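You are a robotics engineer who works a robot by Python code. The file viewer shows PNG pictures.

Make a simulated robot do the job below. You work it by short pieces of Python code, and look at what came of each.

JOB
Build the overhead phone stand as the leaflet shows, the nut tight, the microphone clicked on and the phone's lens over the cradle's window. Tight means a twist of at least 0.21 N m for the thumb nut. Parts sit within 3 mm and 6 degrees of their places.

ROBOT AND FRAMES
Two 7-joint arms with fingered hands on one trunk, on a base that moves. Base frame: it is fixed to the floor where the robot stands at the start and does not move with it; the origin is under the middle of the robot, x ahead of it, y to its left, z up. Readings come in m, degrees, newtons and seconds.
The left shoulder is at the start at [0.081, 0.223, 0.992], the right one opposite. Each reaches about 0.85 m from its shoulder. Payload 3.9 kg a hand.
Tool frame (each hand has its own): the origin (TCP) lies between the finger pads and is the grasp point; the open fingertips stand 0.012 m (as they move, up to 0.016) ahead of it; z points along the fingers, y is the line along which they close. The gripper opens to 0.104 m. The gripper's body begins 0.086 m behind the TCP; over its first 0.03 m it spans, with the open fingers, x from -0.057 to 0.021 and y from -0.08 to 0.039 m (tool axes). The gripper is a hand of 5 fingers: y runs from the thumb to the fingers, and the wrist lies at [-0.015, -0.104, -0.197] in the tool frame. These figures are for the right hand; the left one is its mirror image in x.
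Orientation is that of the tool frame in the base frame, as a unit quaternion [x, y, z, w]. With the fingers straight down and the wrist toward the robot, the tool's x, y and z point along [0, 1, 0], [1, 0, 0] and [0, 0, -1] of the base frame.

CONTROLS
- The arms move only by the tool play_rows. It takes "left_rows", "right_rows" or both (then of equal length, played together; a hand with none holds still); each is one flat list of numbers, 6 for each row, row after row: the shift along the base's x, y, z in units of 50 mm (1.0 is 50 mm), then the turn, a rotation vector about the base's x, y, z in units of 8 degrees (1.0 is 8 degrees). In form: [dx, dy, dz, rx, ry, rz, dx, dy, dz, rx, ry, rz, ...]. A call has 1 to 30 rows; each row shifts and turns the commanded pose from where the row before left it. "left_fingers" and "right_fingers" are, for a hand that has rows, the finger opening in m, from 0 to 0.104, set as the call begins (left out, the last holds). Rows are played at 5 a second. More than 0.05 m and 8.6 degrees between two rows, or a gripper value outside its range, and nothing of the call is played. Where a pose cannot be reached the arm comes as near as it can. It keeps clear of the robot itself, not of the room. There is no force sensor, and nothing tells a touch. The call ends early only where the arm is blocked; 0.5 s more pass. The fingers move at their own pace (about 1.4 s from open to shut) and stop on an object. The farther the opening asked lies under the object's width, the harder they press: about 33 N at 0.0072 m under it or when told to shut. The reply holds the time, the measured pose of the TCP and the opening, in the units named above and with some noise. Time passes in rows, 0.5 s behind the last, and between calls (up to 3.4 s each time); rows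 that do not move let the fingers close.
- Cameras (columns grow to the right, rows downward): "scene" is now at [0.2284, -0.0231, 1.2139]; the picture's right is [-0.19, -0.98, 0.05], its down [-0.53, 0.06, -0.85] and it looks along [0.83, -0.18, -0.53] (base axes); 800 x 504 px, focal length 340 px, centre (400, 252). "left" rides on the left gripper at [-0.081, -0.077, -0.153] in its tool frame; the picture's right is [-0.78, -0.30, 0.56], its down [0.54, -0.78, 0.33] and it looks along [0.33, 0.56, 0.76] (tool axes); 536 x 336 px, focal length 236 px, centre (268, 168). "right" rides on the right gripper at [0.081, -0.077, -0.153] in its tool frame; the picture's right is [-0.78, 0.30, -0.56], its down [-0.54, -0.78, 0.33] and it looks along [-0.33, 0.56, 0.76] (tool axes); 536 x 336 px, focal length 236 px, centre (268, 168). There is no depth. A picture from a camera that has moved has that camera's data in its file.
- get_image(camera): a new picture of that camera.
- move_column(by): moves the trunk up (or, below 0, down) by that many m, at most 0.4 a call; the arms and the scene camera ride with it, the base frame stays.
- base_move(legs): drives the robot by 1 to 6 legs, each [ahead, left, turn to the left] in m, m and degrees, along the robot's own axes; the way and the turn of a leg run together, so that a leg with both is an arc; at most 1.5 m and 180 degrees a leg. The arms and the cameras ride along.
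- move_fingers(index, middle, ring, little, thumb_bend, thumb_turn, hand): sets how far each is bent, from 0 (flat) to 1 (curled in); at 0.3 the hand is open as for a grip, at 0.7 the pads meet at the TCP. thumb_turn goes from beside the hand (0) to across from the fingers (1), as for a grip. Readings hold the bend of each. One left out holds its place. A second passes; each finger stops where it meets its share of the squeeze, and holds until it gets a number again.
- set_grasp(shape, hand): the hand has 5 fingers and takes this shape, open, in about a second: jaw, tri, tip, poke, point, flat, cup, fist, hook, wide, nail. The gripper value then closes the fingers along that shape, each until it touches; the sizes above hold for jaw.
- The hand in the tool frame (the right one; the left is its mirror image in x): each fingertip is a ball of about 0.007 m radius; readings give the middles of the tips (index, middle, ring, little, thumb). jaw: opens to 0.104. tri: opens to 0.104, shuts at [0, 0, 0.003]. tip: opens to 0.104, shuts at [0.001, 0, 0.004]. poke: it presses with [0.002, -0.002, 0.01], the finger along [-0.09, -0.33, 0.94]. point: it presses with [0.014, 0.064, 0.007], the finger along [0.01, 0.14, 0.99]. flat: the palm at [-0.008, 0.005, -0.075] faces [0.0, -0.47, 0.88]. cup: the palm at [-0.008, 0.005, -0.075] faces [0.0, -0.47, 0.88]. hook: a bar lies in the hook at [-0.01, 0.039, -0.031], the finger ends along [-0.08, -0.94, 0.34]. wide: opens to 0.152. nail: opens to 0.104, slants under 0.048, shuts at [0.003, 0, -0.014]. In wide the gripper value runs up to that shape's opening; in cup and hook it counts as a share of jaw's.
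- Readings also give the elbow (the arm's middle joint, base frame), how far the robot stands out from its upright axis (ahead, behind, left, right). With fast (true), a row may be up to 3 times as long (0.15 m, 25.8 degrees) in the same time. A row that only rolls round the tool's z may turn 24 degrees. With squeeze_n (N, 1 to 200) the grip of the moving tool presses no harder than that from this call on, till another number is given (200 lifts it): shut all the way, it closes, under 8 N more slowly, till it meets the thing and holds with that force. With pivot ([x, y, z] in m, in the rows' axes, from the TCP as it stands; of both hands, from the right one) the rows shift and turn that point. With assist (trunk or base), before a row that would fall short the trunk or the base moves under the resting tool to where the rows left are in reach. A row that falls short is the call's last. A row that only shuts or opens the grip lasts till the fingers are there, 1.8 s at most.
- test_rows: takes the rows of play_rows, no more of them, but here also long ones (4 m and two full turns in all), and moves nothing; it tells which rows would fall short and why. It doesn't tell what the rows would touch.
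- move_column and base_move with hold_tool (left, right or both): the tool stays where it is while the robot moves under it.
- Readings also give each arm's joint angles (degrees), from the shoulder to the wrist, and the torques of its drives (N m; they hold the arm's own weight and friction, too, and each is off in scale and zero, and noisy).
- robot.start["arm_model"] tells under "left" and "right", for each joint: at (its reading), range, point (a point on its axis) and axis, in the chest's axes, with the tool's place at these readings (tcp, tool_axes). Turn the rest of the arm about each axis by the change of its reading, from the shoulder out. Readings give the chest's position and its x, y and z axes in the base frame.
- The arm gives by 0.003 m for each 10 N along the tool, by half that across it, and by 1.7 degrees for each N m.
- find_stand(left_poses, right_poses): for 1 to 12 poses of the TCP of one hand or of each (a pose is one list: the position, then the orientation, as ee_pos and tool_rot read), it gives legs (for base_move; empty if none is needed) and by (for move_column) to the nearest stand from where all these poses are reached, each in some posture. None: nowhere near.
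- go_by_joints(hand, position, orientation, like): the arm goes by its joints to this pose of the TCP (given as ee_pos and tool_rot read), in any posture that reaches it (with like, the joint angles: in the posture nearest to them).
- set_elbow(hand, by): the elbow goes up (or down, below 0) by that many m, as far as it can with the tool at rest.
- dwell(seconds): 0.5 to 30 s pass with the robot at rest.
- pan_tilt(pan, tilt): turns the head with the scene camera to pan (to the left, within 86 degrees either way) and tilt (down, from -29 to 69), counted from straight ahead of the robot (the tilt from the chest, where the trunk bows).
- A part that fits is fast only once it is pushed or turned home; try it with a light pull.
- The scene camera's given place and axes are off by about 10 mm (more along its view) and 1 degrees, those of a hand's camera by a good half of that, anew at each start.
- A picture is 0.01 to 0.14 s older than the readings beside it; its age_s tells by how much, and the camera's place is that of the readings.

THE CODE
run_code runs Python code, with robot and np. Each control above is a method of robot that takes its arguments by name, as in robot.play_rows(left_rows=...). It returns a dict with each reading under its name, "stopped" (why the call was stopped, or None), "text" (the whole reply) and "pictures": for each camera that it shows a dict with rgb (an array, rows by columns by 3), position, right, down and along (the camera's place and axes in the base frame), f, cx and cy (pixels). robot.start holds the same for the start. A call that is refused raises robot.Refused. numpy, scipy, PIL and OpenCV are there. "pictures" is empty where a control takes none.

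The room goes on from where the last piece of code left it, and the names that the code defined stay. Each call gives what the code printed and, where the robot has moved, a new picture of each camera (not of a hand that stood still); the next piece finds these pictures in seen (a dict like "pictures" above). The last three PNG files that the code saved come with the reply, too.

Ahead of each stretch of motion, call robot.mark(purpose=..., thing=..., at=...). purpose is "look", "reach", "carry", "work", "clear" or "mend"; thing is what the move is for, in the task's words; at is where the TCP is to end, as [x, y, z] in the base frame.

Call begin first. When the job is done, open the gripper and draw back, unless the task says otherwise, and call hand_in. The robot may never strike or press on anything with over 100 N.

Request:
begin()

```text
The code runs in /workdir/runs/start0.
time_s: 0.0
left_ee_pos: [0.4688, -0.0041, 1.0998]
left_tool_rot: [0.707, 0.707, -0.001, -0.001]
left_opening: 0.1034
left_shape: jaw
left_bend: [0.3, 0.3, 0.3, 0.3, 0.3, 0.97]
left_fingertips: [[-0.0066, 0.0583, 0.0027], [0.0107, 0.0591, 0.0036], [0.0284, 0.06, 0.0009], [0.0434, 0.0571, -0.0198], [0.0007, -0.0588, 0.0019]]
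left_joint angles: [131.0, 12.3, -62.5, 92.5, 79.9, -115.2, 75.5]
left_joint torques: [14.19, 2.06, 4.72, -0.99, -0.63, 0.26, 0.1]
left_elbow: [0.364, 0.277, 1.145]
right_ee_pos: [0.4233, -0.4309, 1.0465]
right_tool_rot: [0.707, 0.707, 0.0, -0.002]
right_opening: 0.1037
right_shape: jaw
right_bend: [0.3, 0.3, 0.3, 0.3, 0.3, 0.97]
right_fingertips: [[0.0058, 0.0579, 0.0028], [-0.0113, 0.0596, 0.0049], [-0.0282, 0.0582, 0.0001], [-0.043, 0.0569, -0.0193], [-0.0005, -0.0589, 0.0016]]
right_joint angles: [32.1, 108.0, 17.0, 106.1, 105.6, -82.4, 20.7]
right_joint torques: [4.89, 12.98, 5.41, -2.01, -0.26, 0.63, -0.13]
right_elbow: [0.0679, -0.5324, 1.0987]
trunk travel left (down, up): [-0.125, 0.266]
robot x, y, heading: [-0.0023, -0.0043, -0.2]
stands out: [0.543, 0.44, 0.343, 0.607]
chest position: [0.0429, -0.0022, 1.0014]
chest axes: [[0.9682, 0.0005, -0.2503], [0.0, 1.0, 0.0019], [0.2503, -0.0019, 0.9682]]
head pan, tilt: [-11.1, 17.8]
at 0 s; pictures: scene, right, left
```

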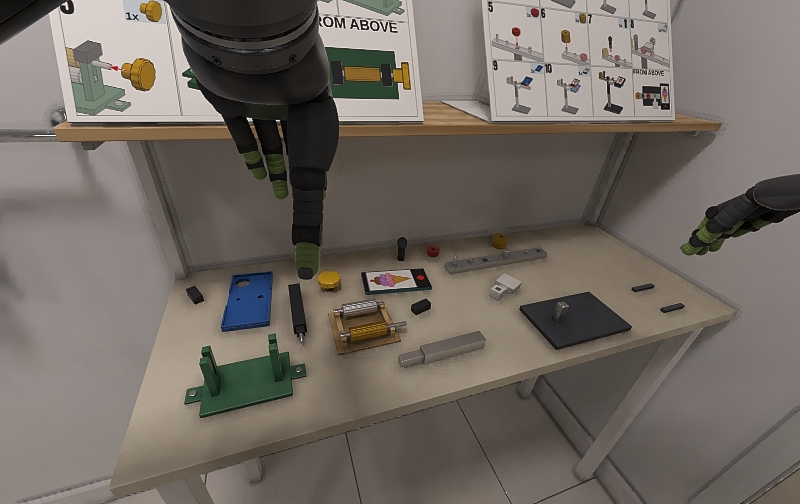

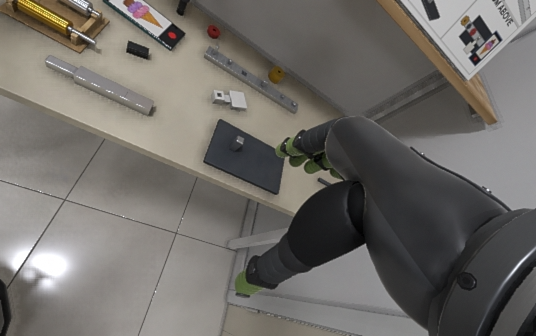

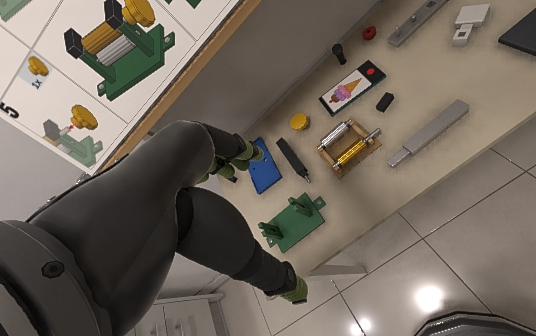

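```python
import numpy as np, json
from PIL import Image
s=robot.start
print(s.keys())
print(s['text'] if 'text' in s else '')
for k,v in s['pictures'].items():
    print(k,{a:(b if a!='rgb' else b.shape) for a,b in v.items()})
print(json.dumps(s['arm_model']))
im=Image.fromarray(s['pictures']['scene']['rgb'])
im.crop((470,0,700,130)).resize((1380,780),Image.LANCZOS).save('a.png')
im.crop((160,220,700,430)).resize((1620,630),Image.LANCZOS).save('b.png')
```

```text
dict_keys(['stopped', 'text', 'time_s', 'left_ee_pos', 'left_tool_rot', 'left_opening', 'left_shape', 'left_bend', 'left_fingertips', 'left_joint angles', 'left_joint torques', 'left_elbow', 'right_ee_pos', 'right_tool_rot', 'right_opening', 'right_shape', 'right_bend', 'right_fingertips', 'right_joint angles', 'right_joint torques', 'right_elbow', 'trunk travel left (down, up)', 'robot x, y, heading', 'stands out', 'chest position', 'chest axes', 'head pan, tilt', 'pictures', 'arm_model'])
time_s: 0.0
left_ee_pos: [0.4688, -0.0041, 1.0998]
left_tool_rot: [0.707, 0.707, -0.001, -0.001]
left_opening: 0.1034
left_shape: jaw
left_bend: [0.3, 0.3, 0.3, 0.3, 0.3, 0.97]
left_fingertips: [[-0.0066, 0.0583, 0.0027], [0.0107, 0.0591, 0.0036], [0.0284, 0.06, 0.0009], [0.0434, 0.0571, -0.0198], [0.0007, -0.0588, 0.0019]]
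left_joint angles: [131.0, 12.3, -62.5, 92.5, 79.9, -115.2, 75.5]
left_joint torques: [14.19, 2.06, 4.72, -0.99, -0.63, 0.26, 0.1]
left_elbow: [0.364, 0.277, 1.145]
right_ee_pos: [0.4233, -0.4309, 1.0465]
right_tool_rot: [0.707, 0.707, 0.0, -0.002]
right_opening: 0.1037
right_shape: jaw
right_bend: [0.3, 0.3, 0.3, 0.3, 0.3, 0.97]
right_fingertips: [[0.0058, 0.0579, 0.0028], [-0.0113, 0.0596, 0.0049], [-0.0282, 0.0582, 0.0001], [-0.043, 0.0569, -0.0193], [-0.0005, -0.0589, 0.0016]]
right_joint angles: [32.1, 108.0, 17.0, 106.1, 105.6, -82.4, 20.7]
right_joint torques: [4.89, 12.98, 5.41, -2.01, -0.26, 0.63, -0.13]
right_elbow: [0.0679, -0.5324, 1.0987]
trunk travel left (down, up): [-0.125, 0.266]
robot x, y, heading: [-0.0023, -0.0043, -0.2]
stands out: [0.543, 0.44, 0.343, 0.607]
chest position: [0.0429, -0.0022, 1.0014]
chest axes: [[0.9682, 0.0005, -0.2503], [0.0, 1.0, 0.0019], [0.2503, -0.0019, 0.9682]]
head pan, tilt: [-11.1, 17.8]
scene {'position': array([ 0.2284, -0.0231,  1.2139]), 'right': array([-0.1869, -0.9813,  0.0464]), 'down': array([-0.5284,  0.0606, -0.8469]), 'along': array([ 0.8282, -0.1828, -0.5298]), 'f': 340.3, 'cx': 400.0, 'cy': 252.0, 'age_s': 0.045, 'rgb': (504, 800, 3)}
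right {'position': array([ 0.3467, -0.3507,  1.2005]), 'right': array([ 0.2968, -0.7764,  0.556 ]), 'down': array([-0.7776, -0.5344, -0.3314]), 'along': array([ 0.5544, -0.334 , -0.7623]), 'f': 235.9, 'cx': 268.0, 'cy': 168.0, 'age_s': 0.043, 'rgb': (336, 536, 3)}
left {'position': array([ 0.3922, -0.0828,  1.254 ]), 'right': array([-0.2967, -0.7749, -0.5581]), 'down': array([-0.7769,  0.5358, -0.3308]), 'along': array([ 0.5553,  0.3354, -0.761 ]), 'f': 235.9, 'cx': 268.0, 'cy': 168.0, 'age_s': 0.033, 'rgb': (336, 536, 3)}
{"left": {"at": [130.98, 12.31, -62.53, 92.5, 79.94, -115.22, 75.5], "range": [[-66.0, 170.0], [-23.0, 147.0], [-147.0, 147.0], [2.0, 144.0], [-164.0, 164.0], [-115.0, 115.0], [-172.0, 172.0]], "point": [[0.0384, 0.1555, 0.0], [0.0384, 0.225, -0.0001], [0.1108, 0.246, 0.063], [0.2765, 0.2778, 0.2195], [0.2724, 0.1967, 0.2759], [0.2327, 0.0169, 0.3674], [0.2758, 0.0168, 0.3332]], "axis": [[-0.0005, -1.0, 0.0019], [-0.657, 0.0017, 0.7539], [-0.7367, -0.214, -0.6415], [0.6568, -0.4522, -0.6034], [0.1929, 0.8744, -0.4452], [-0.6029, -0.2523, -0.7568], [-0.7825, 0.0023, 0.6226]], "slides": [false, false, false, false, false, false, false], "tcp": [0.3832, 0.0013, 0.2026], "tool_axes": [[0.0006, 1.0, -0.003], [0.9682, 0.0002, 0.2502], [0.2502, -0.003, -0.9682]]}, "right": {"at": [32.11, 108.04, 17.04, 106.07, 105.56, -82.44, 20.65], "range": [[-66.0, 170.0], [-23.0, 147.0], [-147.0, 147.0], [2.0, 144.0], [-164.0, 164.0], [-115.0, 115.0], [-172.0, 172.0]], "point": [[0.0382, -0.1516, 0.0006], [0.0382, -0.2211, 0.0007], [0.0219, -0.3145, 0.0267], [-0.0028, -0.5306, 0.1021], [0.0635, -0.5143, 0.1735], [0.2035, -0.4421, 0.3057], [0.2465, -0.4422, 0.2715]], "axis": [[-0.0005, -1.0, 0.0019], [-0.8462, -0.0006, -0.5329], [-0.1655, -0.9503, 0.2639], [-0.7323, 0.2976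, 0.6125], [0.6806, 0.3513, 0.643], [0.2194, -0.935, 0.2787], [0.7826, -0.0019, -0.6226]], "slides": [false, false, false, false, false, false, false], "tcp": [0.3539, -0.4276, 0.1408], "tool_axes": [[0.0002, 1.0, -0.0028], [0.9682, 0.0006, 0.2503], [0.2503, -0.0028, -0.9682]]}}
at 0 s; pictures: a.png, b.png
```

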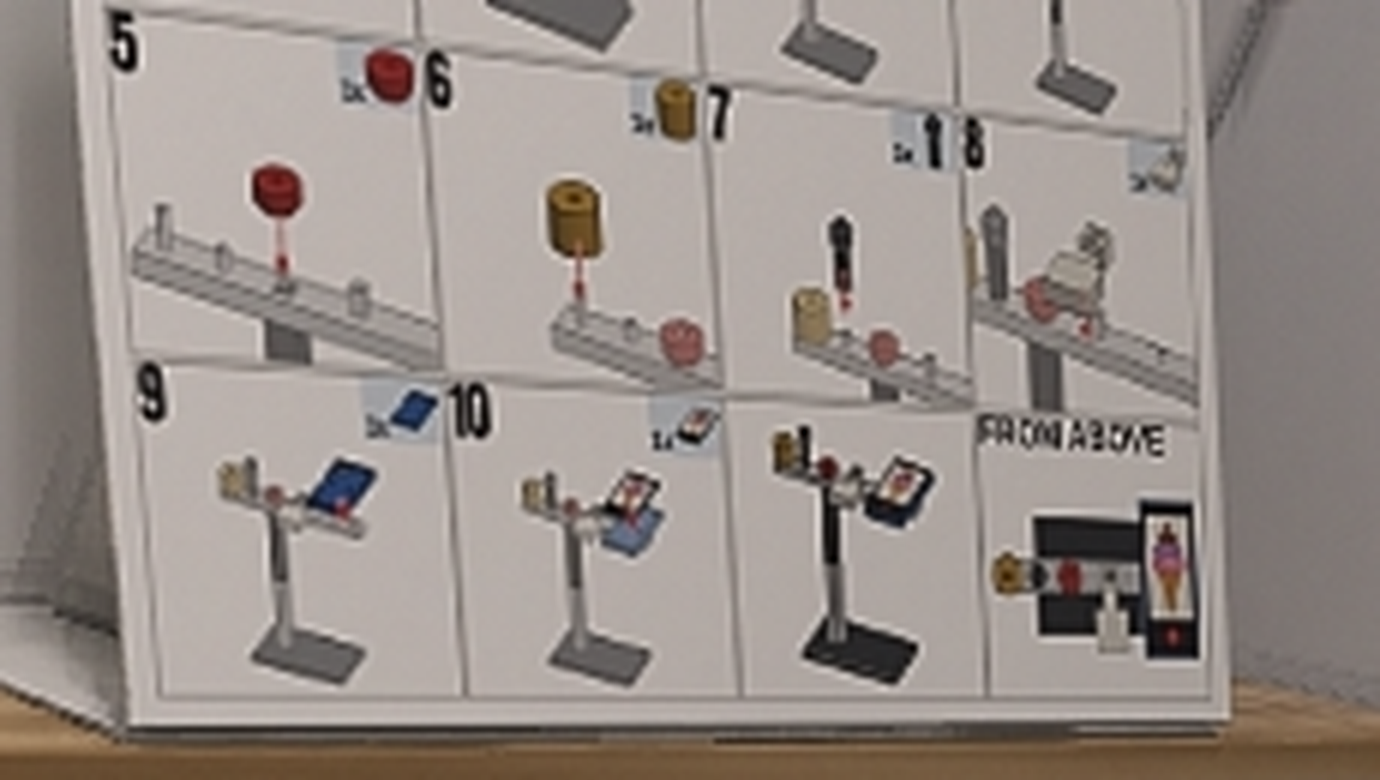

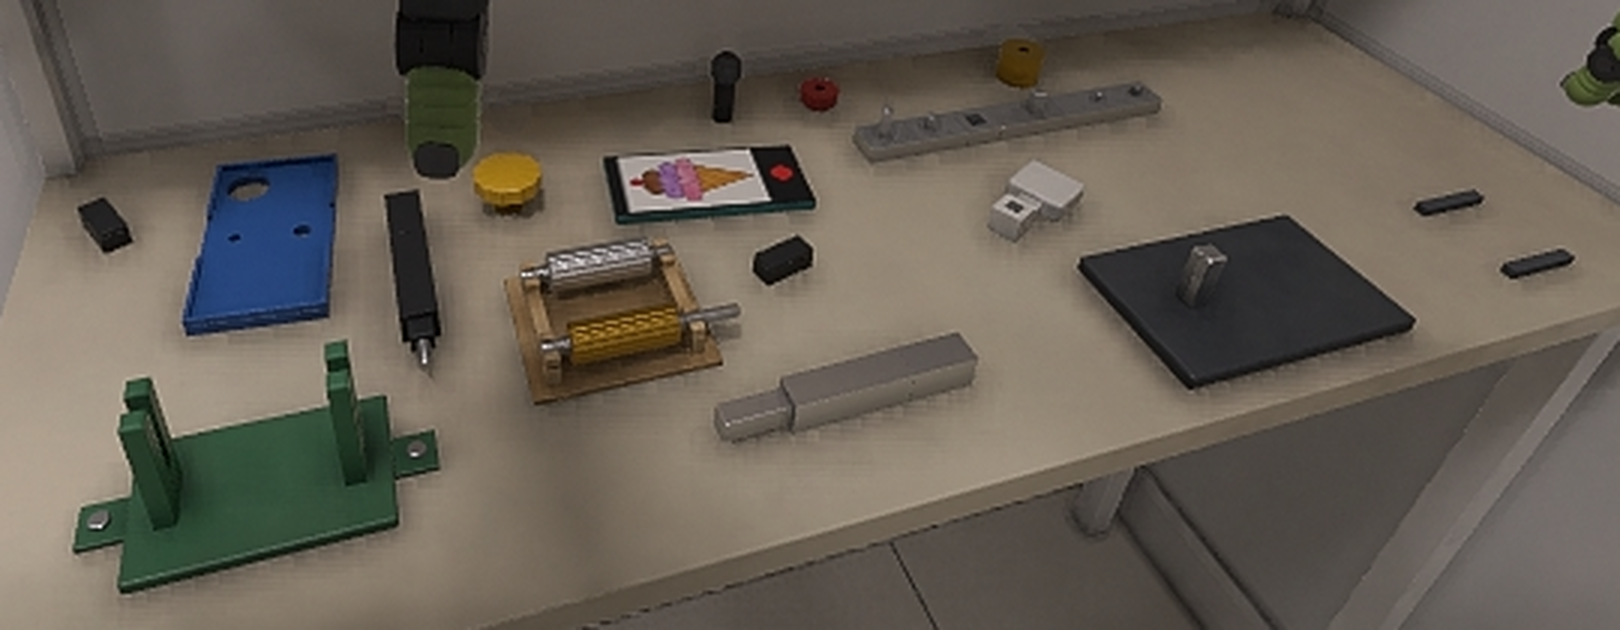

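```python
robot.mark(purpose="look", thing="leaflet", at=[0.4233,-0.4309,1.0465])
r=robot.pan_tilt(pan=-11, tilt=-8)
print(r['text'])
def avg(cam,n=6):
    ims=[];
    for i in range(n):
        p=robot.get_image(camera=cam)['pictures'][cam]
        ims.append(p['rgb'].astype(float))
    p=dict(p); p['rgb']=np.clip(np.mean(ims,0)+0.5,0,255).astype(np.uint8)
    return p
P1=avg('scene')
print({a:b for a,b in P1.items() if a!='rgb'})
Image.fromarray(P1['rgb']).save('a.png')
```

```text
time_s: 1.3
left_ee_pos: [0.4692, -0.0041, 1.0997]
left_tool_rot: [0.707, 0.707, -0.001, -0.002]
left_opening: 0.1034
left_shape: jaw
left_bend: [0.3, 0.3, 0.3, 0.3, 0.3, 0.97]
left_fingertips: [[-0.0066, 0.0583, 0.0027], [0.0107, 0.0591, 0.0036], [0.0284, 0.06, 0.0009], [0.0434, 0.0571, -0.0198], [0.0007, -0.0588, 0.0019]]
left_joint angles: [131.0, 12.3, -62.6, 92.4, 79.9, -115.2, 75.4]
left_joint torques: [14.25, 2.02, 4.52, -0.93, -0.6, 0.26, 0.1]
left_elbow: [0.3646, 0.2757, 1.1444]
right_ee_pos: [0.4236, -0.4308, 1.0461]
right_tool_rot: [0.707, 0.707, 0.0, -0.002]
right_opening: 0.1037
right_shape: jaw
right_bend: [0.3, 0.3, 0.3, 0.3, 0.3, 0.97]
right_fingertips: [[0.0058, 0.0579, 0.0028], [-0.0113, 0.0596, 0.0049], [-0.0282, 0.0582, 0.0001], [-0.043, 0.0569, -0.0193], [-0.0005, -0.0589, 0.0016]]
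right_joint angles: [32.0, 108.1, 17.0, 106.0, 105.6, -82.4, 20.7]
right_joint torques: [4.9, 13.16, 5.63, -2.11, -0.29, 0.61, -0.12]
right_elbow: [0.0679, -0.5324, 1.0987]
trunk travel left (down, up): [-0.125, 0.266]
robot x, y, heading: [-0.0023, -0.0043, -0.2]
stands out: [0.544, 0.44, 0.343, 0.607]
chest position: [0.0429, -0.0023, 1.0014]
chest axes: [[0.9682, 0.0005, -0.2503], [0.0, 1.0, 0.0019], [0.2503, -0.0019, 0.9682]]
head pan, tilt: [-10.9, -8.0]
{'position': array([ 0.2336, -0.0215,  1.2618]), 'right': array([-0.1836, -0.982 ,  0.0455]), 'down': array([-0.115 , -0.0246, -0.9931]), 'along': array([ 0.9763, -0.1875, -0.1084]), 'f': 340.3, 'cx': 400.0, 'cy': 252.0, 'age_s': 0.041}
at 1 s; pictures: scene, a.png
```

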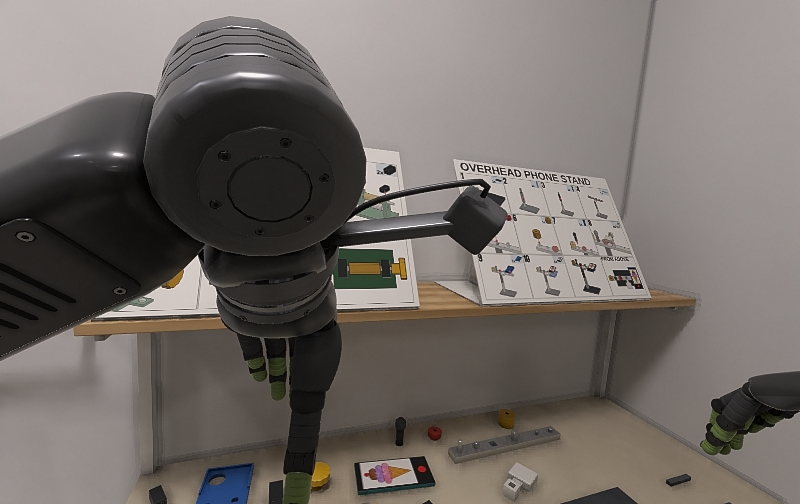

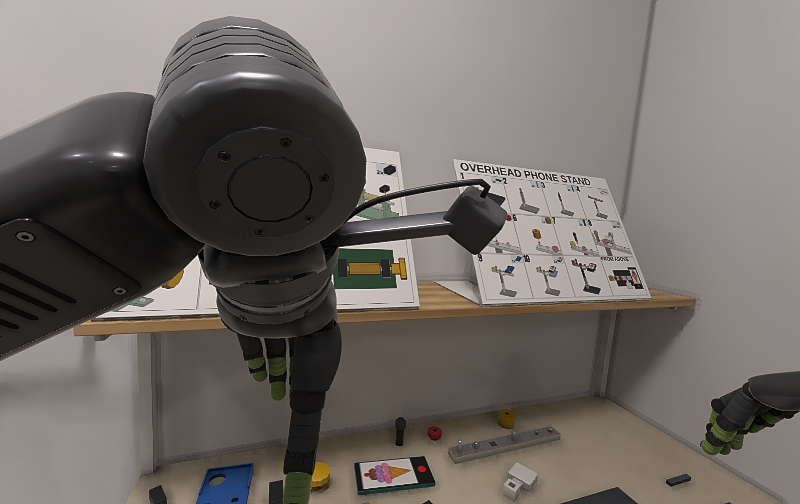

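```python
im=Image.fromarray(P1['rgb'])
im.crop((445,150,660,310)).resize((1505,1120),Image.LANCZOS).save('a.png')
Image.fromarray(s['pictures']['right']['rgb']).resize((1608,1008),Image.LANCZOS).save('b.png')
Image.fromarray(s['pictures']['left']['rgb']).resize((1608,1008),Image.LANCZOS).save('c.png')
```

```text
at 1 s; pictures: a.png, b.png, c.png
```

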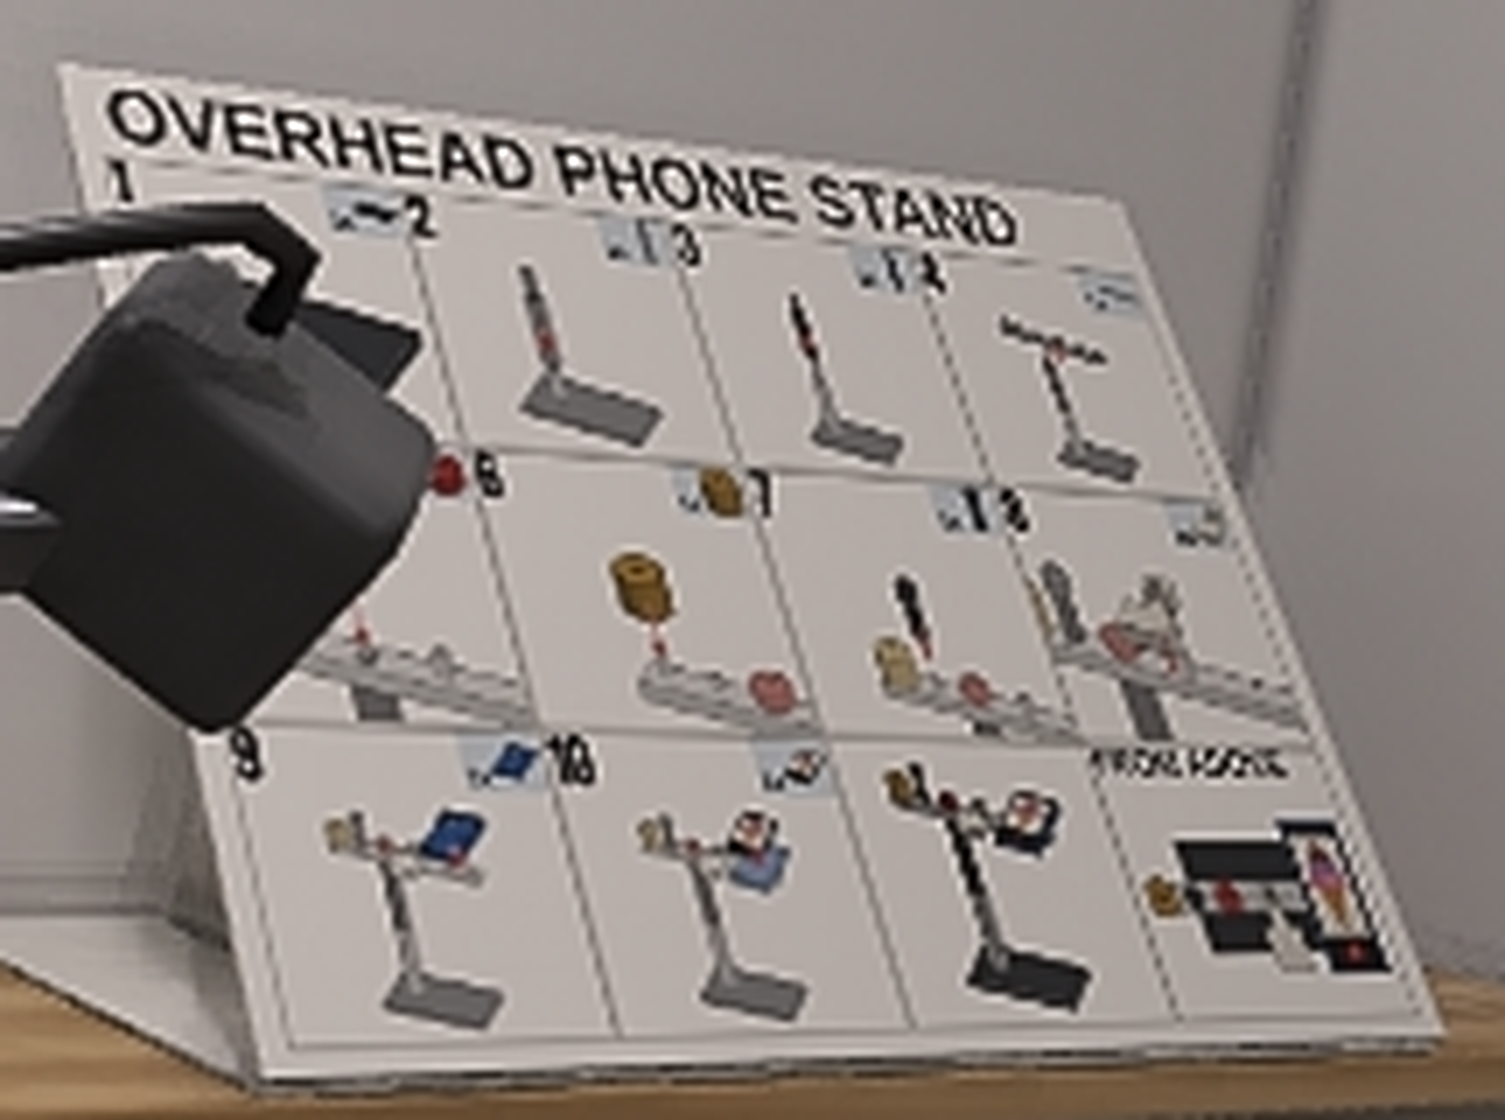

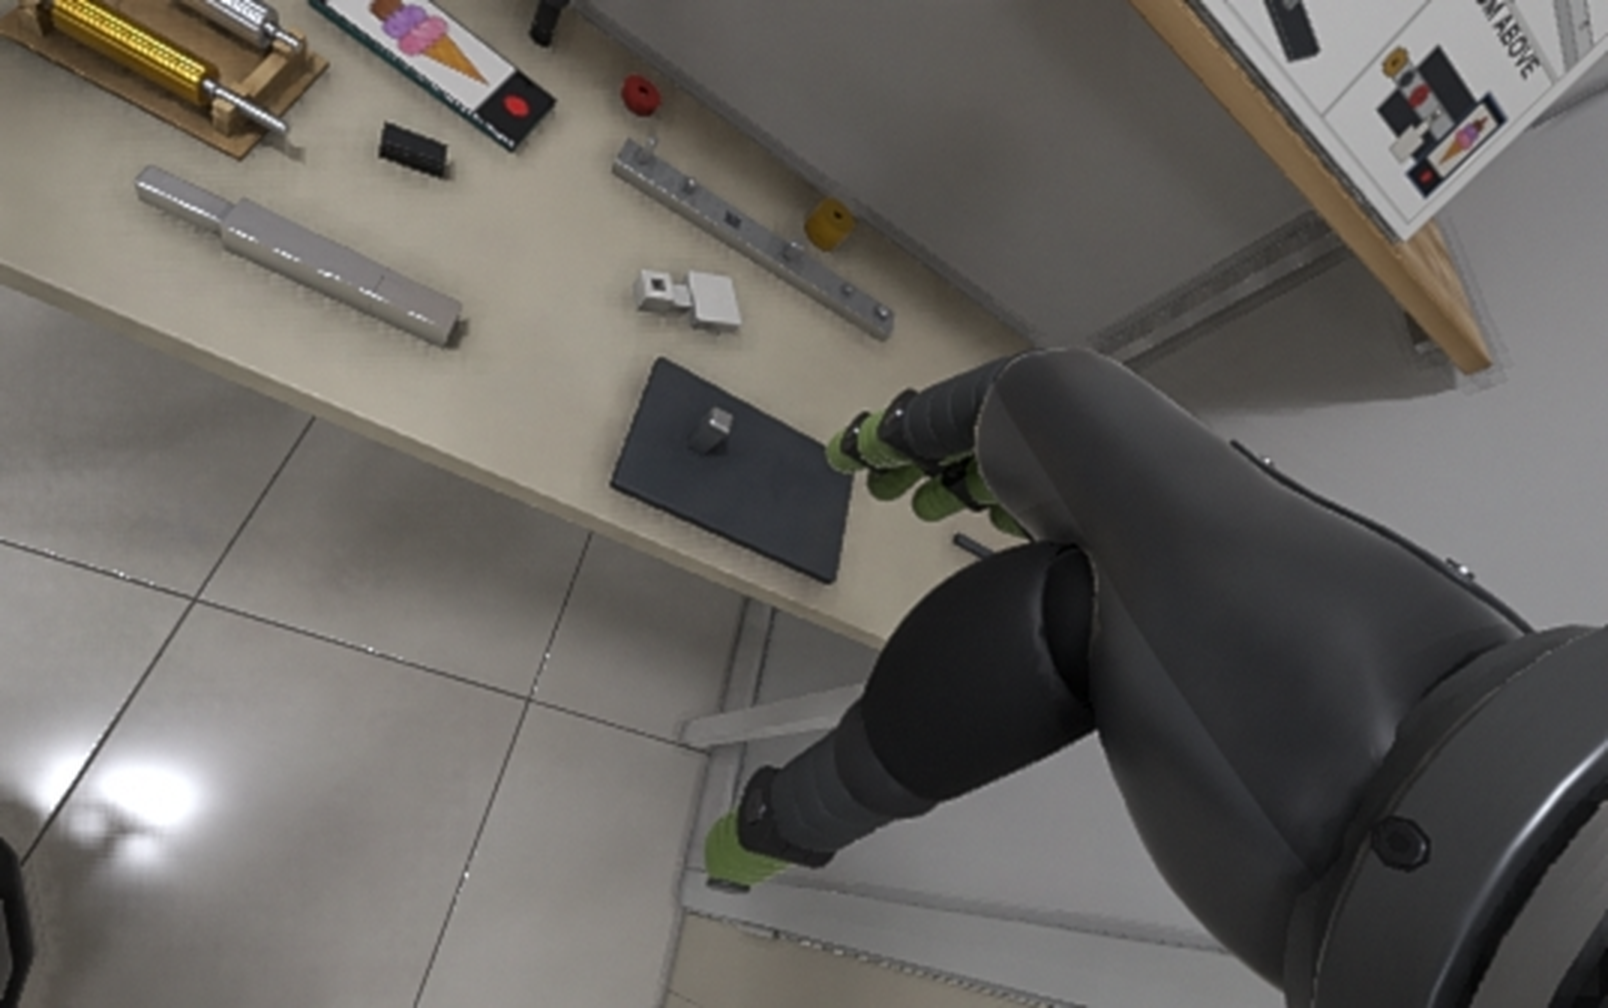

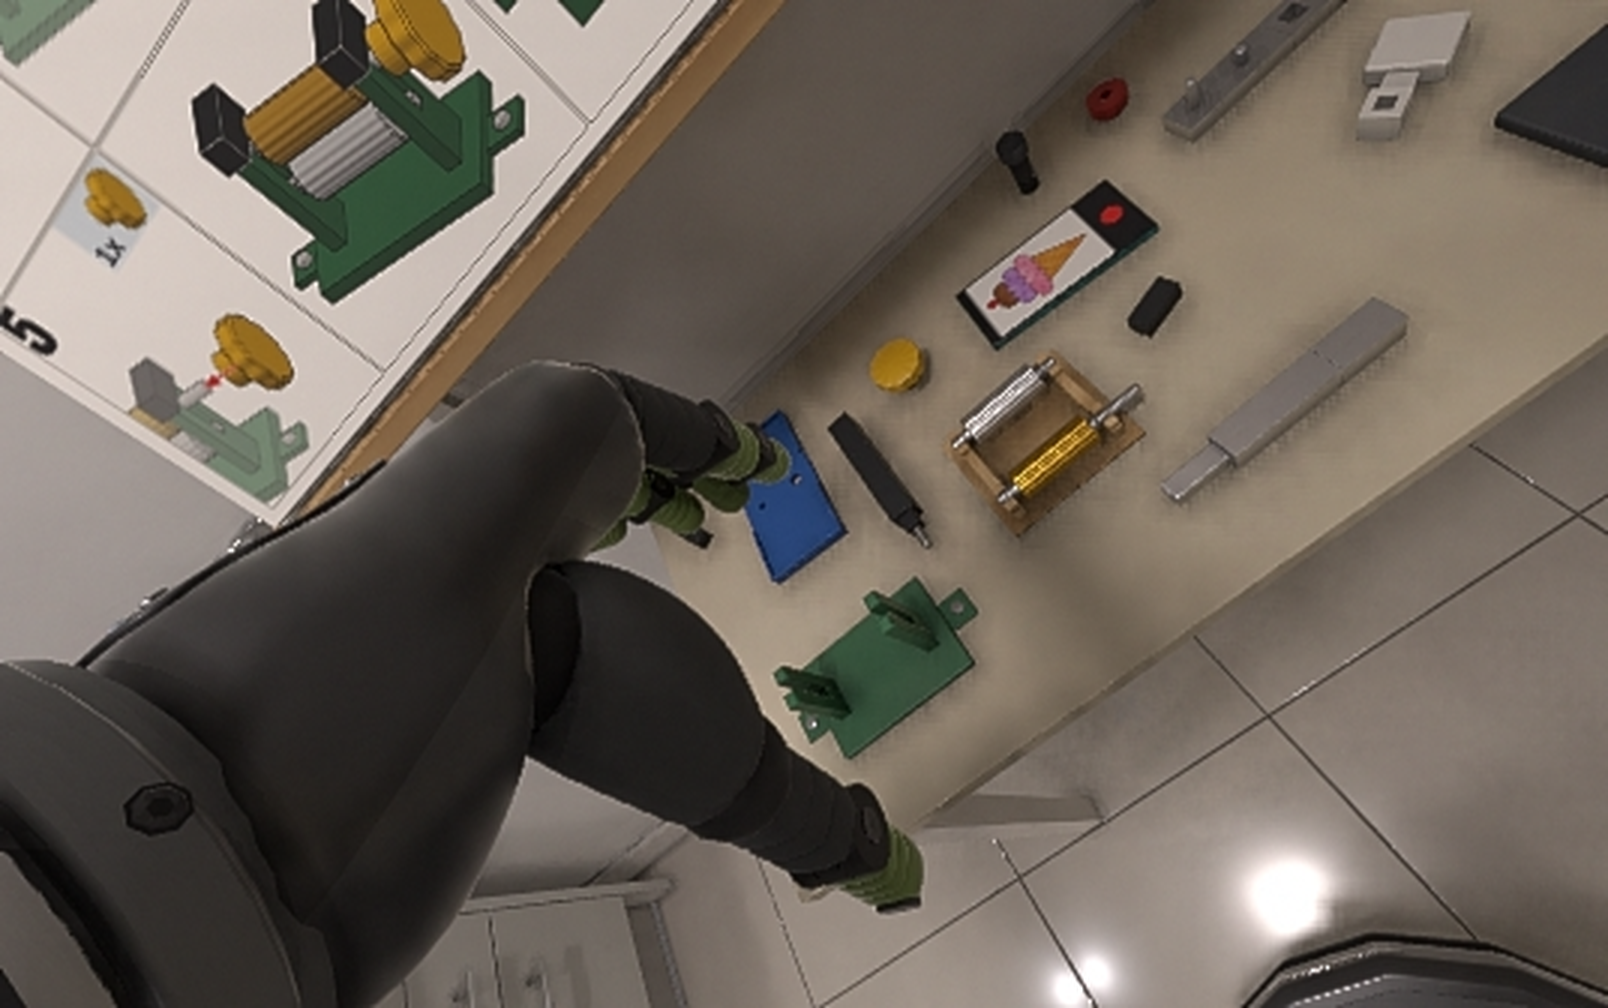

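```python
from scipy.spatial.transform import Rotation as Rot
import cv2
def ray(p,u,v):
    d=np.array(p['along'])+np.array(p['right'])*(u-p['cx'])/p['f']+np.array(p['down'])*(v-p['cy'])/p['f']
    return np.array(p['position'],float),d/np.linalg.norm(d)
def proj(p,X):
    X=np.asarray(X,float)-p['position']
    z=X@p['along']
    return np.stack([p['cx']+p['f']*(X@p['right'])/z,p['cy']+p['f']*(X@p['down'])/z],-1)
def tri(obs):
    A=np.zeros((3,3));b=np.zeros(3)
    for p,u,v in obs:
        o,d=ray(p,u,v);M=np.eye(3)-np.outer(d,d);A+=M;b+=M@o
    X=np.linalg.solve(A,b)
    return X,[np.round(proj(p,X)-[u,v],1).tolist() for p,u,v in obs]
def onz(p,u,v,z):
    o,d=ray(p,u,v);return o+d*(z-o[2])/d[2]
S0=s['pictures']['scene'];R0=s['pictures']['right'];L0=s['pictures']['left']
np.set_printoptions(precision=4,suppress=True,linewidth=160)
def sb(x,y): return (S0,160+x/3,220+y/3)
def rb(x,y): return (R0,x/3,y/3)
def lb(x,y): return (L0,x/3,y/3)
pts={'reddot':[sb(782,172),rb(516,105),lb(1112,214)],
'nut':[sb(820,87),rb(644,91),lb(1107,98)],
'base c1':[sb(1080,259),rb(661,358),lb(1497,118)],
'base c2':[sb(1193,378),rb(612,481)],
'base c3':[sb(1413,318),rb(834,578)],
'boomhole':[sb(975,119),rb(733,218),lb(1293,12)],
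'lamphole':[sb(1015,207),rb(657,285),lb(1386,102)],
'weight':[sb(1023,49),rb(836,215)],
'stubtop':[sb(1207,252),rb(720,417)],
'knob':[sb(508,174),lb(896,364)],
'screwR':[sb(416,448),lb(958,607)],
'cone':[sb(754,175),rb(485,84),lb(1085,234)],
'michead':[sb(726,65),lb(1012,148)],
'cradlehole':[sb(302,230),lb(797,480)],
}
for k,o in pts.items(): print(k,*tri(o))
# leaflet
print('leaf BR',*tri([(S0,470+1230/6,718/6),rb(1402,240)]))
print('shelf R',*tri([(S0,721,124),rb(1490,365)]))
```

```text
reddot [ 0.803  -0.2018  0.7781] [[1.3, -0.2], [-0.6, 0.8], [-1.5, 0.0]]
nut [ 0.9055 -0.2584  0.7834] [[1.2, -0.1], [-1.1, 1.1], [-1.5, -0.8]]
base c1 [ 0.6921 -0.3853  0.7703] [[3.2, -0.3], [-1.1, 0.9], [-4.8, 0.7]]
base c2 [ 0.5911 -0.4021  0.7606] [[0.3, 0.5], [0.1, -0.4]]
base c3 [ 0.6347 -0.6017  0.7415] [[-0.1, -0.1], [-0.0, 0.1]]
boomhole [ 0.8564 -0.3753  0.779 ] [[1.9, -1.3], [-1.0, 1.5], [-2.8, 0.9]]
lamphole [ 0.7377 -0.3546  0.7833] [[2.3, -0.9], [-0.7, 1.0], [-3.4, 1.2]]
weight [ 0.9531 -0.4549  0.7842] [[-0.3, -1.3], [-0.6, 1.1]]
stubtop [ 0.6579 -0.4405  0.7999] [[-0.3, -0.6], [-0.2, 0.5]]
knob [ 0.7808 -0.0071  0.8095] [[0.6, 0.2], [-0.5, 0.1]]
screwR [0.5794 0.0402 0.7945] [[1.4, 0.4], [-1.0, 0.2]]
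cone [ 0.8002 -0.1791  0.7794] [[0.8, -0.1], [-0.2, 0.4], [-0.9, 0.1]]
michead [ 0.8804 -0.1726  0.8237] [[1.0, 0.2], [-0.9, 0.4]]
cradlehole [0.7484 0.1166 0.8019] [[1.0, 0.4], [-0.7, 0.1]]
leaf BR [ 0.8197 -0.6922  1.1162] [[2.6, -6.2], [-7.3, 3.7]]
shelf R [ 0.8387 -0.8353  1.108 ] [[4.0, -7.2], [-8.8, 2.9]]
at 1 s; pictures: none, as the robot has not moved
```

```python
import time,os
print(os.cpu_count())
for nm,uv in {'tbl FL':(110,487),'tbl FR':(737,310),'tbl BL':(176,279),'tbl BR':(592,224)}.items():
    print(nm,onz(S0,*uv,0.77))
print('shelf L',*tri([(S0,55,128),(P1,74,327)]))
for nm,uv in {'shelf FL':(55,128),'shelf FR':(721,122),'leafBL':(491,121),'leafBR':(675,120)}.items():
    print(nm,onz(S0,*uv,1.11))
for nm,uv in {'leg FR':(581,478),'leg BL':(252,483),'leg BR':(524,396),'skirt':(640,490),'skirt2':(545,405)}.items():
    print(nm,onz(S0,*uv,0.0))
# noise check
a=robot.get_image(camera='scene');b=robot.get_image(camera='scene')
print(a.keys())
print(np.std(a['pictures']['scene']['rgb'].astype(float)-b['pictures']['scene']['rgb']))
print(a['text'])
print([x for x in dir(robot) if not x.startswith('_')])
```

```text
2
tbl FL [0.4678 0.2443 0.77  ]
tbl FR [ 0.6192 -0.8317  0.77  ]
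tbl BL [0.8716 0.3079 0.77  ]
tbl BR [ 1.0122 -0.7816  0.77  ]
shelf L [0.6916 0.2808 1.1112] [[-1.6, 0.0], [1.5, -0.2]]
shelf FL [0.6972 0.2829 1.11  ]
shelf FR [ 0.7743 -0.7466  1.11  ]
leafBL [ 0.7613 -0.2775  1.11  ]
leafBR [ 0.788 -0.657  1.11 ]
leg FR [ 0.6581 -0.7787  0.    ]
leg BL [0.8228 0.2846 0.    ]
leg BR [ 0.9759 -0.7403  0.    ]
skirt [ 0.5926 -0.9507  0.    ]
skirt2 [ 0.9247 -0.8049  0.    ]
dict_keys(['stopped', 'text', 'taken', 'pictures'])
1.083770422146501
taken
['Refused', 'start']
at 1 s; pictures: none, as the robot has not moved
```

```python
lib = r'''
import numpy as np, cv2, pickle
from PIL import Image, ImageDraw
from scipy.spatial.transform import Rotation as Rot
from scipy.optimize import least_squares
def rv(v): return Rot.from_rotvec(np.asarray(v,float)).as_matrix()
def Rz(a): return rv([0,0,np.radians(a)])
def Ry(a): return rv([0,np.radians(a),0])
def Rx(a): return rv([np.radians(a),0,0])
def q2R(q): return Rot.from_quat(q).as_matrix()
def R2q(R): return Rot.from_matrix(R).as_quat()
def logR(R): return Rot.from_matrix(R).as_rotvec()
def ortho(R):
    u,_,vt=np.linalg.svd(R); return u@vt
RD=np.array([[0,1,0],[1,0,0],[0,0,-1.]]).T
def down(yaw,lean=0,roll=0):
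    # fingers down, wrist behind; yaw = heading of tool y; lean>0 tips the fingers ahead (about tool x); roll about tool y
    return Rz(yaw)@RD@Rx(-lean)@Ry(roll)
'''
exec(lib)
AM=s['arm_model']
def fk(h,q,full=False):
    m=AM[h];R=np.eye(3);t=np.zeros(3);pts=[];axs=[]
    for i in range(7):
        a=np.array(m['axis'][i]);a=a/np.linalg.norm(a);p=np.array(m['point'][i])
        pts.append(R@p+t);axs.append(R@a)
        Ri=rv(a*np.radians(q[i]-m['at'][i]));ti=p-Ri@p
        t=R@ti+t;R=R@Ri
    T=R@np.array(m['tcp'])+t;RT=R@ortho(np.array(m['tool_axes']).T)
    return (T,RT,np.array(pts),np.array(axs)) if full else (T,RT)
for h in ['left','right']:
    T,RT,pts,axs=fk(h,np.zeros(7),True)
    print(h,T,RT,pts,axs,sep='\n')
print(down(0,30)[:,2])
print(robot.find_stand(right_poses=[[0.95,-0.455,0.79]+list(R2q(down(5,20))),[0.905,-0.26,0.78]+list(R2q(down(5))),[0.655,-0.44,1.08]+list(R2q(down(5)))],left_poses=[[0.76,0.15,0.78]+list(R2q(down(-90))),[0.68,-0.58,1.06]+list(R2q(down(-80)))])['text'])
```

```text
left
[ 0.0044  0.2083 -0.8506]
[[ 0.0006  0.7995 -0.6006]
 [ 1.     -0.0017 -0.0013]
 [-0.002  -0.6006 -0.7995]]
[[ 0.0384  0.1555  0.    ]
 [ 0.0385  0.225  -0.0001]
 [ 0.0387  0.2248 -0.0984]
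 [ 0.059   0.2243 -0.3277]
 [ 0.0391  0.2242 -0.4245]
 [ 0.0394  0.2237 -0.6301]
 [ 0.0395  0.2237 -0.6851]]
[[-0.0005 -1.      0.0019]
 [ 1.     -0.0006  0.0016]
 [-0.0016  0.002   1.    ]
 [-0.0004 -1.      0.0019]
 [-0.0016  0.002   1.    ]
 [-0.0005 -1.      0.002 ]
 [-0.0015  0.002   1.    ]]
right
[ 0.0042 -0.2078 -0.8498]
[[ 0.0006  0.7996 -0.6005]
 [ 1.     -0.0015 -0.0011]
 [-0.0018 -0.6005 -0.7996]]
[[ 0.0382 -0.1516  0.0006]
 [ 0.0382 -0.2211  0.0007]
 [ 0.0383 -0.2214 -0.0976]
 [ 0.0587 -0.2218 -0.3269]
 [ 0.0389 -0.222  -0.4237]
 [ 0.0392 -0.2224 -0.6294]
 [ 0.0393 -0.2225 -0.6843]]
[[-0.0005 -1.      0.0019]
 [-1.      0.0005 -0.0016]
 [ 0.0016 -0.0019 -1.    ]
 [-0.0005 -1.      0.0019]
 [ 0.0016 -0.0019 -1.    ]
 [-0.0005 -1.      0.0018]
 [ 0.0016 -0.0018 -1.    ]]
[ 0.5    0.    -0.866]
legs: [[0.375, -0.3, 0.0]]
by: 0.0
at 1 s; pictures: scene
```

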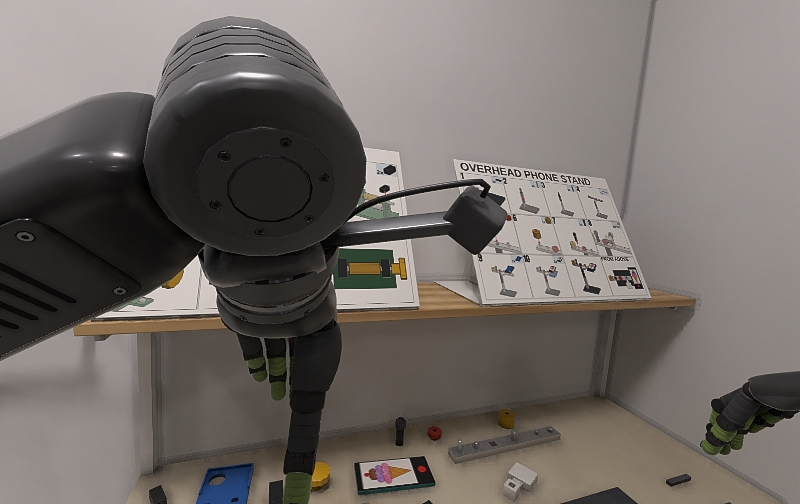

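```python
def ik(h,T,R,q0,w=0.02,iters=60):
    m=AM[h];rng=np.array(m['range']);q=np.array(q0,float)
    mid=rng.mean(1);half=(rng[:,1]-rng[:,0])/2
    for it in range(iters):
        t,r,pts,axs=fk(h,q,True)
        e=np.r_[T-t,0.3*logR(R@r.T)]
        J=np.vstack([np.cross(axs,t-pts).T,0.3*axs.T])
        Jp=J.T@np.linalg.inv(J@J.T+1e-4*np.eye(6))
        u=(q-mid)/half
        g=-w*u**5*5
        dq=Jp@e+(np.eye(7)-Jp@J)@g
        n=np.abs(dq).max()
        if n>0.4:dq*=0.4/n
        q=np.clip(q+np.degrees(dq),rng[:,0],rng[:,1])
        if np.linalg.norm(e)<3e-4 and n<2e-3:break
    t,r=fk(h,q)
    err=np.linalg.norm(np.r_[T-t,0.3*logR(R@r.T)])
    return q,err,np.minimum(q-rng[:,0],rng[:,1]-q).min()
def side(h,hd):
    z=np.array([np.cos(np.radians(hd)),np.sin(np.radians(hd)),0]);x=np.array([0,0,1. if h=='right' else -1.])
    return np.c_[x,np.cross(z,x),z]
keys=[('right','post',[0.61,-0.21,0.78],down(5)),('right','pl12',[0.655,-0.44,0.89],side('right',12)),('right','pl102',[0.655,-0.44,0.89],side('right',102)),
('left','up',[0.73,0.06,0.78],down(-90)),('left','upl',[0.655,-0.44,1.0],side('left',-78)),
('right','boom',[0.86,-0.40,0.78],down(8)),('right','bpl',[0.66,-0.47,1.08],down(12)),
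('right','nut',[0.905,-0.26,0.78],down(20)),('right','n90',[0.655,-0.44,1.06],down(100)),('right','n-30',[0.655,-0.44,1.06],down(-20)),
('right','wt',[0.95,-0.455,0.79],down(5)),('right','mic',[0.88,-0.175,0.80],down(20)),('right','micp',[0.648,-0.405,1.12],down(12)),
('left','crad',[0.76,0.15,0.78],down(-90)),('left','cradp',[0.68,-0.58,1.08],down(-78)),('left','phone',[0.8,-0.14,0.78],down(0))]
def evalstand(bx,by,hd,col,pitch=14.5,verbose=False):
    Rc=Rz(hd)@Ry(pitch);pc=np.array([bx,by,0])+Rz(hd)@np.array([0.045,0,1.0+col]);out=[]
    for h,nm,T,R in keys:
        best=None
        for q0 in ([[40,50,0,90,90,-60,20],[60,30,-30,80,30,-60,0]] if h=='right' else [[40,50,0,90,90,-60,20],[80,30,-40,80,60,-80,40],[40,50,0,90,-90,60,-20]]):
            q,e,m=ik(h,Rc.T@(np.array(T)-pc),Rc.T@R,q0)
            sc=m if e<0.003 else -e*1000
            if best is None or sc>best[0]:best=(sc,q)
        out.append(f'{nm}:{best[0]:.0f}')
        if verbose:
            pts=fk(h,best[1],True)[2];print(h,nm,round(best[0]),best[1].round(),'elbow',pc+Rc@pts[3])
    return ' '.join(out)
for c in [(0.2,-0.28,0,0),(0.2,-0.28,0,0.15),(0.25,-0.28,0,0.15),(0.25,-0.28,0,0.25),(0.25,-0.22,-10,0.15),(0.22,-0.33,5,0.15)]:
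    print(c,evalstand(*c))
evalstand(0.25,-0.28,0,0.15,verbose=True)
```

```text
(0.2, -0.28, 0, 0) post:21 pl12:-5 pl102:28 up:25 upl:16 boom:36 bpl:17 nut:29 n90:14 n-30:10 wt:42 mic:19 micp:15 crad:17 cradp:-81 phone:38
(0.2, -0.28, 0, 0.15) post:15 pl12:6 pl102:44 up:32 upl:21 boom:45 bpl:15 nut:25 n90:25 n-30:14 wt:39 mic:16 micp:19 crad:24 cradp:0 phone:40
(0.25, -0.28, 0, 0.15) post:16 pl12:16 pl102:36 up:35 upl:17 boom:42 bpl:6 nut:30 n90:26 n-30:6 wt:46 mic:22 micp:10 crad:28 cradp:3 phone:36
(0.25, -0.28, 0, 0.25) post:26 pl12:20 pl102:43 up:39 upl:23 boom:43 bpl:-3 nut:25 n90:26 n-30:0 wt:40 mic:17 micp:1 crad:31 cradp:5 phone:49
(0.25, -0.22, -10, 0.15) post:16 pl12:-30 pl102:43 up:46 upl:19 boom:43 bpl:15 nut:25 n90:23 n-30:10 wt:37 mic:17 micp:16 crad:36 cradp:5 phone:30
(0.22, -0.33, 5, 0.15) post:12 pl12:20 pl102:35 up:29 upl:19 boom:41 bpl:9 nut:27 n90:28 n-30:11 wt:45 mic:18 micp:14 crad:18 cradp:5 phone:43
right post 16 [ 19.  -6. -57. 118. -28. -99.  41.] elbow [ 0.3673 -0.451   0.8186]
right pl12 16 [-24.  -7. -23. 128.  75.  38.  -6.] elbow [ 0.1464 -0.4526  0.8748]
right pl102 36 [  3.  25.   9. 108. 113. -65.   9.] elbow [ 0.2921 -0.6454  0.849 ]
left up 35 [ 49.  59. -39.  84. -79.  80.  99.] elbow [0.4475 0.2179 0.9991]
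left upl 17 [ 17.  -0. -51. 127. -15. -40. 103.] elbow [ 0.3569 -0.0727  0.8135]
right boom 42 [ 55.  26. -48.  93.  24. -73.  38.] elbow [ 0.5391 -0.6307  0.9218]
right bpl 6 [115.  63. -67. 138.  84. -91.  62.] elbow [ 0.4931 -0.7848  1.1786]
right nut 30 [ 67.   7. -58.  69.  28. -65.  31.] elbow [ 0.5999 -0.5248  0.9527]
right n90 26 [ 92.  54. -52. 114. 119. -89. -35.] elbow [ 0.535  -0.7574  1.1114]
right n-30 6 [136.  46. -94. 138.  84. -99. 109.] elbow [ 0.5401 -0.721   1.2682]
right wt 46 [ 66.  23. -47.  70.  32. -64.  28.] elbow [ 0.5796 -0.6184  0.9601]
right mic 22 [ 74.  -1. -69.  66.  29. -67.  44.] elbow [ 0.6192 -0.4768  0.9838]
right micp 10 [131.  49. -76. 134.  90. -92.  74.] elbow [ 0.5354 -0.736   1.2475]
left crad 28 [ 61.  58. -47.  61. -74.  87.  83.] elbow [0.4778 0.2133 1.0198]
left cradp 3 [116. -20. -76.  63.  91. -67.   7.] elbow [ 0.6269 -0.184   1.2049]
left phone 36 [ 57.  36. -60. 108.  23. -79.  59.] elbow [0.5251 0.1233 0.9436]
at 1 s; pictures: none, as the robot has not moved
```

```python
from scipy.spatial.transform import Slerp
ST={'r':r}
CMD={h:(np.array(r[h+'_ee_pos']),q2R(r[h+'_tool_rot'])) for h in ['left','right']}
def pose(h,rr=None):
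    rr=rr or ST['r'];return np.array(rr[h+'_ee_pos']),q2R(rr[h+'_tool_rot'])
def sync(*hs):
    for h in hs or ['left','right']: CMD[h]=pose(h)
def plan(h,wps,v=0.04,w=7.0,n=None,blend=0.03,start=None,ease=True):
    P=[start or CMD[h]]+[(np.array(p,float),R) for p,R in wps]
    # dense polyline in 'row' length
    ps=[P[0][0]];Rs=[P[0][1]];ds=0.05
    for (p0,R0_),(p1,R1_) in zip(P[:-1],P[1:]):
        a=logR(R1_@R0_.T);L=max(np.linalg.norm(p1-p0)/v,np.degrees(np.linalg.norm(a))/w,1e-6);k=max(1,int(np.ceil(L/ds)))
        for i in range(1,k+1): ps.append(p0+(p1-p0)*i/k);Rs.append(rv(a*i/k)@R0_)
    ps=np.array(ps);N=len(ps)
    if len(wps)>1 and blend>0:
        hw=int(blend/v/ds);qs=Rot.from_matrix(np.array(Rs));p2=ps.copy();R2=list(Rs)
        for i in range(N):
            k=min(hw,i,N-1-i)
            if k>0: p2[i]=ps[i-k:i+k+1].mean(0);R2[i]=qs[i-k:i+k+1].mean().as_matrix()
        ps=p2;Rs=R2
    seg=[max(np.linalg.norm(ps[i+1]-ps[i])/v,np.degrees(np.linalg.norm(logR(Rs[i+1]@Rs[i].T)))/w,1e-9) for i in range(N-1)]
    sL=np.r_[0,np.cumsum(seg)];L=sL[-1]
    if n is None: n=max(1,int(np.ceil(L+(1.6 if ease and L>1 else 0))))
    wt=np.ones(n)
    if ease and n>=3: wt[0]=0.5;wt[-1]=0.35
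    if ease and n>=6: wt[1]=0.85;wt[-2]=0.7
    t=np.clip(np.cumsum(wt)/wt.sum()*L,0,L)
    sl=Slerp(sL,Rot.from_matrix(np.array(Rs)))
    return [(np.array([np.interp(x,sL,ps[:,j]) for j in range(3)]),sl(x).as_matrix()) for x in t]
def rows(h,seq,start=None):
    p,R=start or CMD[h];out=[]
    for p1,R1 in seq:
        out+=list((p1-p)/0.05)+list(np.degrees(logR(R1@R.T))/8);p,R=p1,R1
    return [float(x) for x in out]
def pad(seqs):
    n=max(len(x) for x in seqs.values());return {h:list(x)+[x[-1]]*(n-len(x)) for h,x in seqs.items()},n
def test(**seqs):
    seqs,n=pad(seqs)
    if n>30:
        idx=np.unique(np.round(np.linspace(0,n-1,30)).astype(int));seqs={h:[x[i] for i in idx] for h,x in seqs.items()}
    t=robot.test_rows(**{h+'_rows':rows(h,x) for h,x in seqs.items()});print(n,'rows:',t['text']);return t
def report(hs=('left','right')):
    r=ST['r'];print('t',r['time_s'],'stopped',r['stopped'],'chest',r['chest position'])
    for h in hs:
        p,R=pose(h)
        print(h,p,'err mm',((p-CMD[h][0])*1e3).round(1),'deg',np.degrees(logR(R@CMD[h][1].T)).round(2),'open',r[h+'_opening'],'bend',r[h+'_bend'],'\n   q',r[h+'_joint angles'],'elb',r[h+'_elbow'],'tq',r[h+'_joint torques'])
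def play(left=None,right=None,lf=None,rf=None,quiet=False,**kw):
    seqs={h:x for h,x in (('left',left),('right',right)) if x is not None};seqs,n=pad(seqs)
    nc=int(np.ceil(n/30));b=np.round(np.linspace(0,n,nc+1)).astype(int)
    for i0,i1 in zip(b[:-1],b[1:]):
        a={h+'_rows':rows(h,x[i0:i1]) for h,x in seqs.items()}
        if i0==0:
            if lf is not None:a['left_fingers']=lf
            if rf is not None:a['right_fingers']=rf
        r=robot.play_rows(**a,**kw);ST['r']=r
        for h,x in seqs.items():CMD[h]=x[i1-1]
        if r['stopped']:
            report(list(seqs));print(r['text']);sync(*seqs);raise RuntimeError('stopped: '+str(r['stopped']))
    if not quiet:report(list(seqs))
    return r
PICS={'S0':S0,'R0':R0,'L0':L0,'P1':P1}
for k,c in zip(['S0','R0','L0','P1'],['scene','right','left','scene']): PICS[k]=dict(PICS[k],cam=c,st=s if k!='P1' else r)
def snap(tag,cams=('scene','left','right'),n=4):
    for c in cams:
        ps=[robot.get_image(camera=c)['pictures'][c] for i in range(n)]
        p=dict(ps[-1]);p['rgb']=np.clip(np.mean([x['rgb'].astype(float) for x in ps],0)+0.5,0,255).astype(np.uint8)
        for k in ['position','right','down','along']:p[k]=np.mean([x[k] for x in ps],0)
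        p['cam']=c;p['st']={k:v for k,v in ST['r'].items() if k!='pictures'}
        PICS[c[0].upper()+str(tag)]=p
def save():
    pickle.dump(PICS,open('pics.pkl','wb'))
sl=plan('left',[([0.42,0.33,0.95],down(-55))]);sr=plan('right',[([0.35,-0.34,0.93],down(10))],n=len(sl))
t=test(left=sl,right=sr);print(t.keys())
```

```text
11 rows: every row is in reach
left fingertips at the last pose, as now bent (base frame): [[0.446, 0.281, 0.949], [0.46, 0.29, 0.948], [0.475, 0.299, 0.952], [0.485, 0.31, 0.971], [0.383, 0.38, 0.95]]
right fingertips at the last pose, as now bent (base frame): [[0.405, -0.324, 0.929], [0.409, -0.34, 0.928], [0.412, -0.357, 0.932], [0.412, -0.372, 0.951], [0.291, -0.35, 0.929]]
dict_keys(['stopped', 'text', 'every row is in reach', 'left fingertips at the last pose, as now bent (base frame)', 'right fingertips at the last pose, as now bent (base frame)', 'pictures'])
at 1 s; pictures: scene
```

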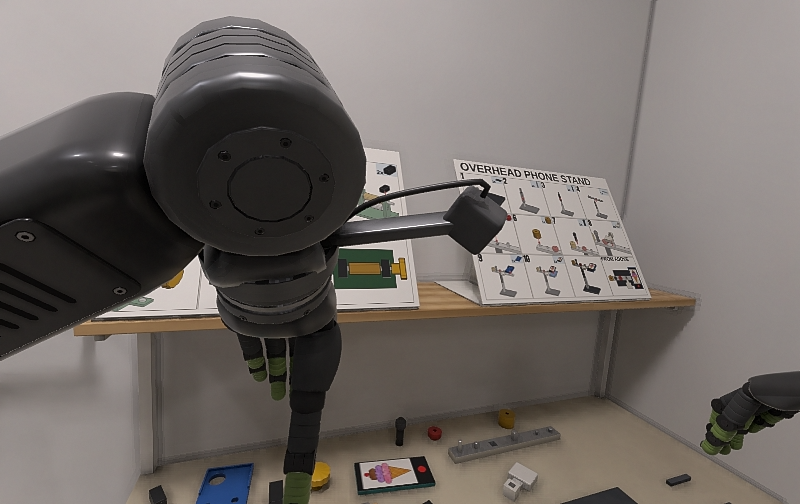

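```python
sl=plan('left',[([0.42,0.33,0.93],down(-55))]);sr=plan('right',[([0.40,-0.30,0.90],down(5))],n=len(sl))
robot.mark(purpose="reach", thing="lower post", at=[0.40,-0.30,0.90])
r=play(left=sl,right=sr);print(r['stands out'])
snap(2);save()
```

```text
t 4.8 stopped None chest [0.0429, 0.0003, 0.9991]
left [0.4179 0.3305 0.9333] err mm [-2.1  0.5  3.3] deg [-0.22 -0.07 -0.09] open 0.1037 bend [0.3, 0.3, 0.3, 0.3, 0.3, 0.97] 
   q [103.6, 85.4, -61.5, 113.9, 116.3, -80.7, -21.9] elb [0.1238, 0.5446, 1.0005] tq [7.96, 0.5, 5.73, 0.26, 0.39, 0.72, 0.14]
right [ 0.3987 -0.2983  0.9035] err mm [-1.3  1.7  3.5] deg [-0.15 -0.33 -0.06] open 0.1037 bend [0.3, 0.3, 0.3, 0.3, 0.3, 0.97] 
   q [25.5, 102.6, 10.8, 139.0, 87.1, -68.7, 49.3] elb [0.0892, -0.5412, 1.0709] tq [4.94, 10.67, 5.04, -2.59, -0.48, 0.4, -0.16]
[0.495, 0.44, 0.614, 0.617]
at 5 s; pictures: scene, right, left
```

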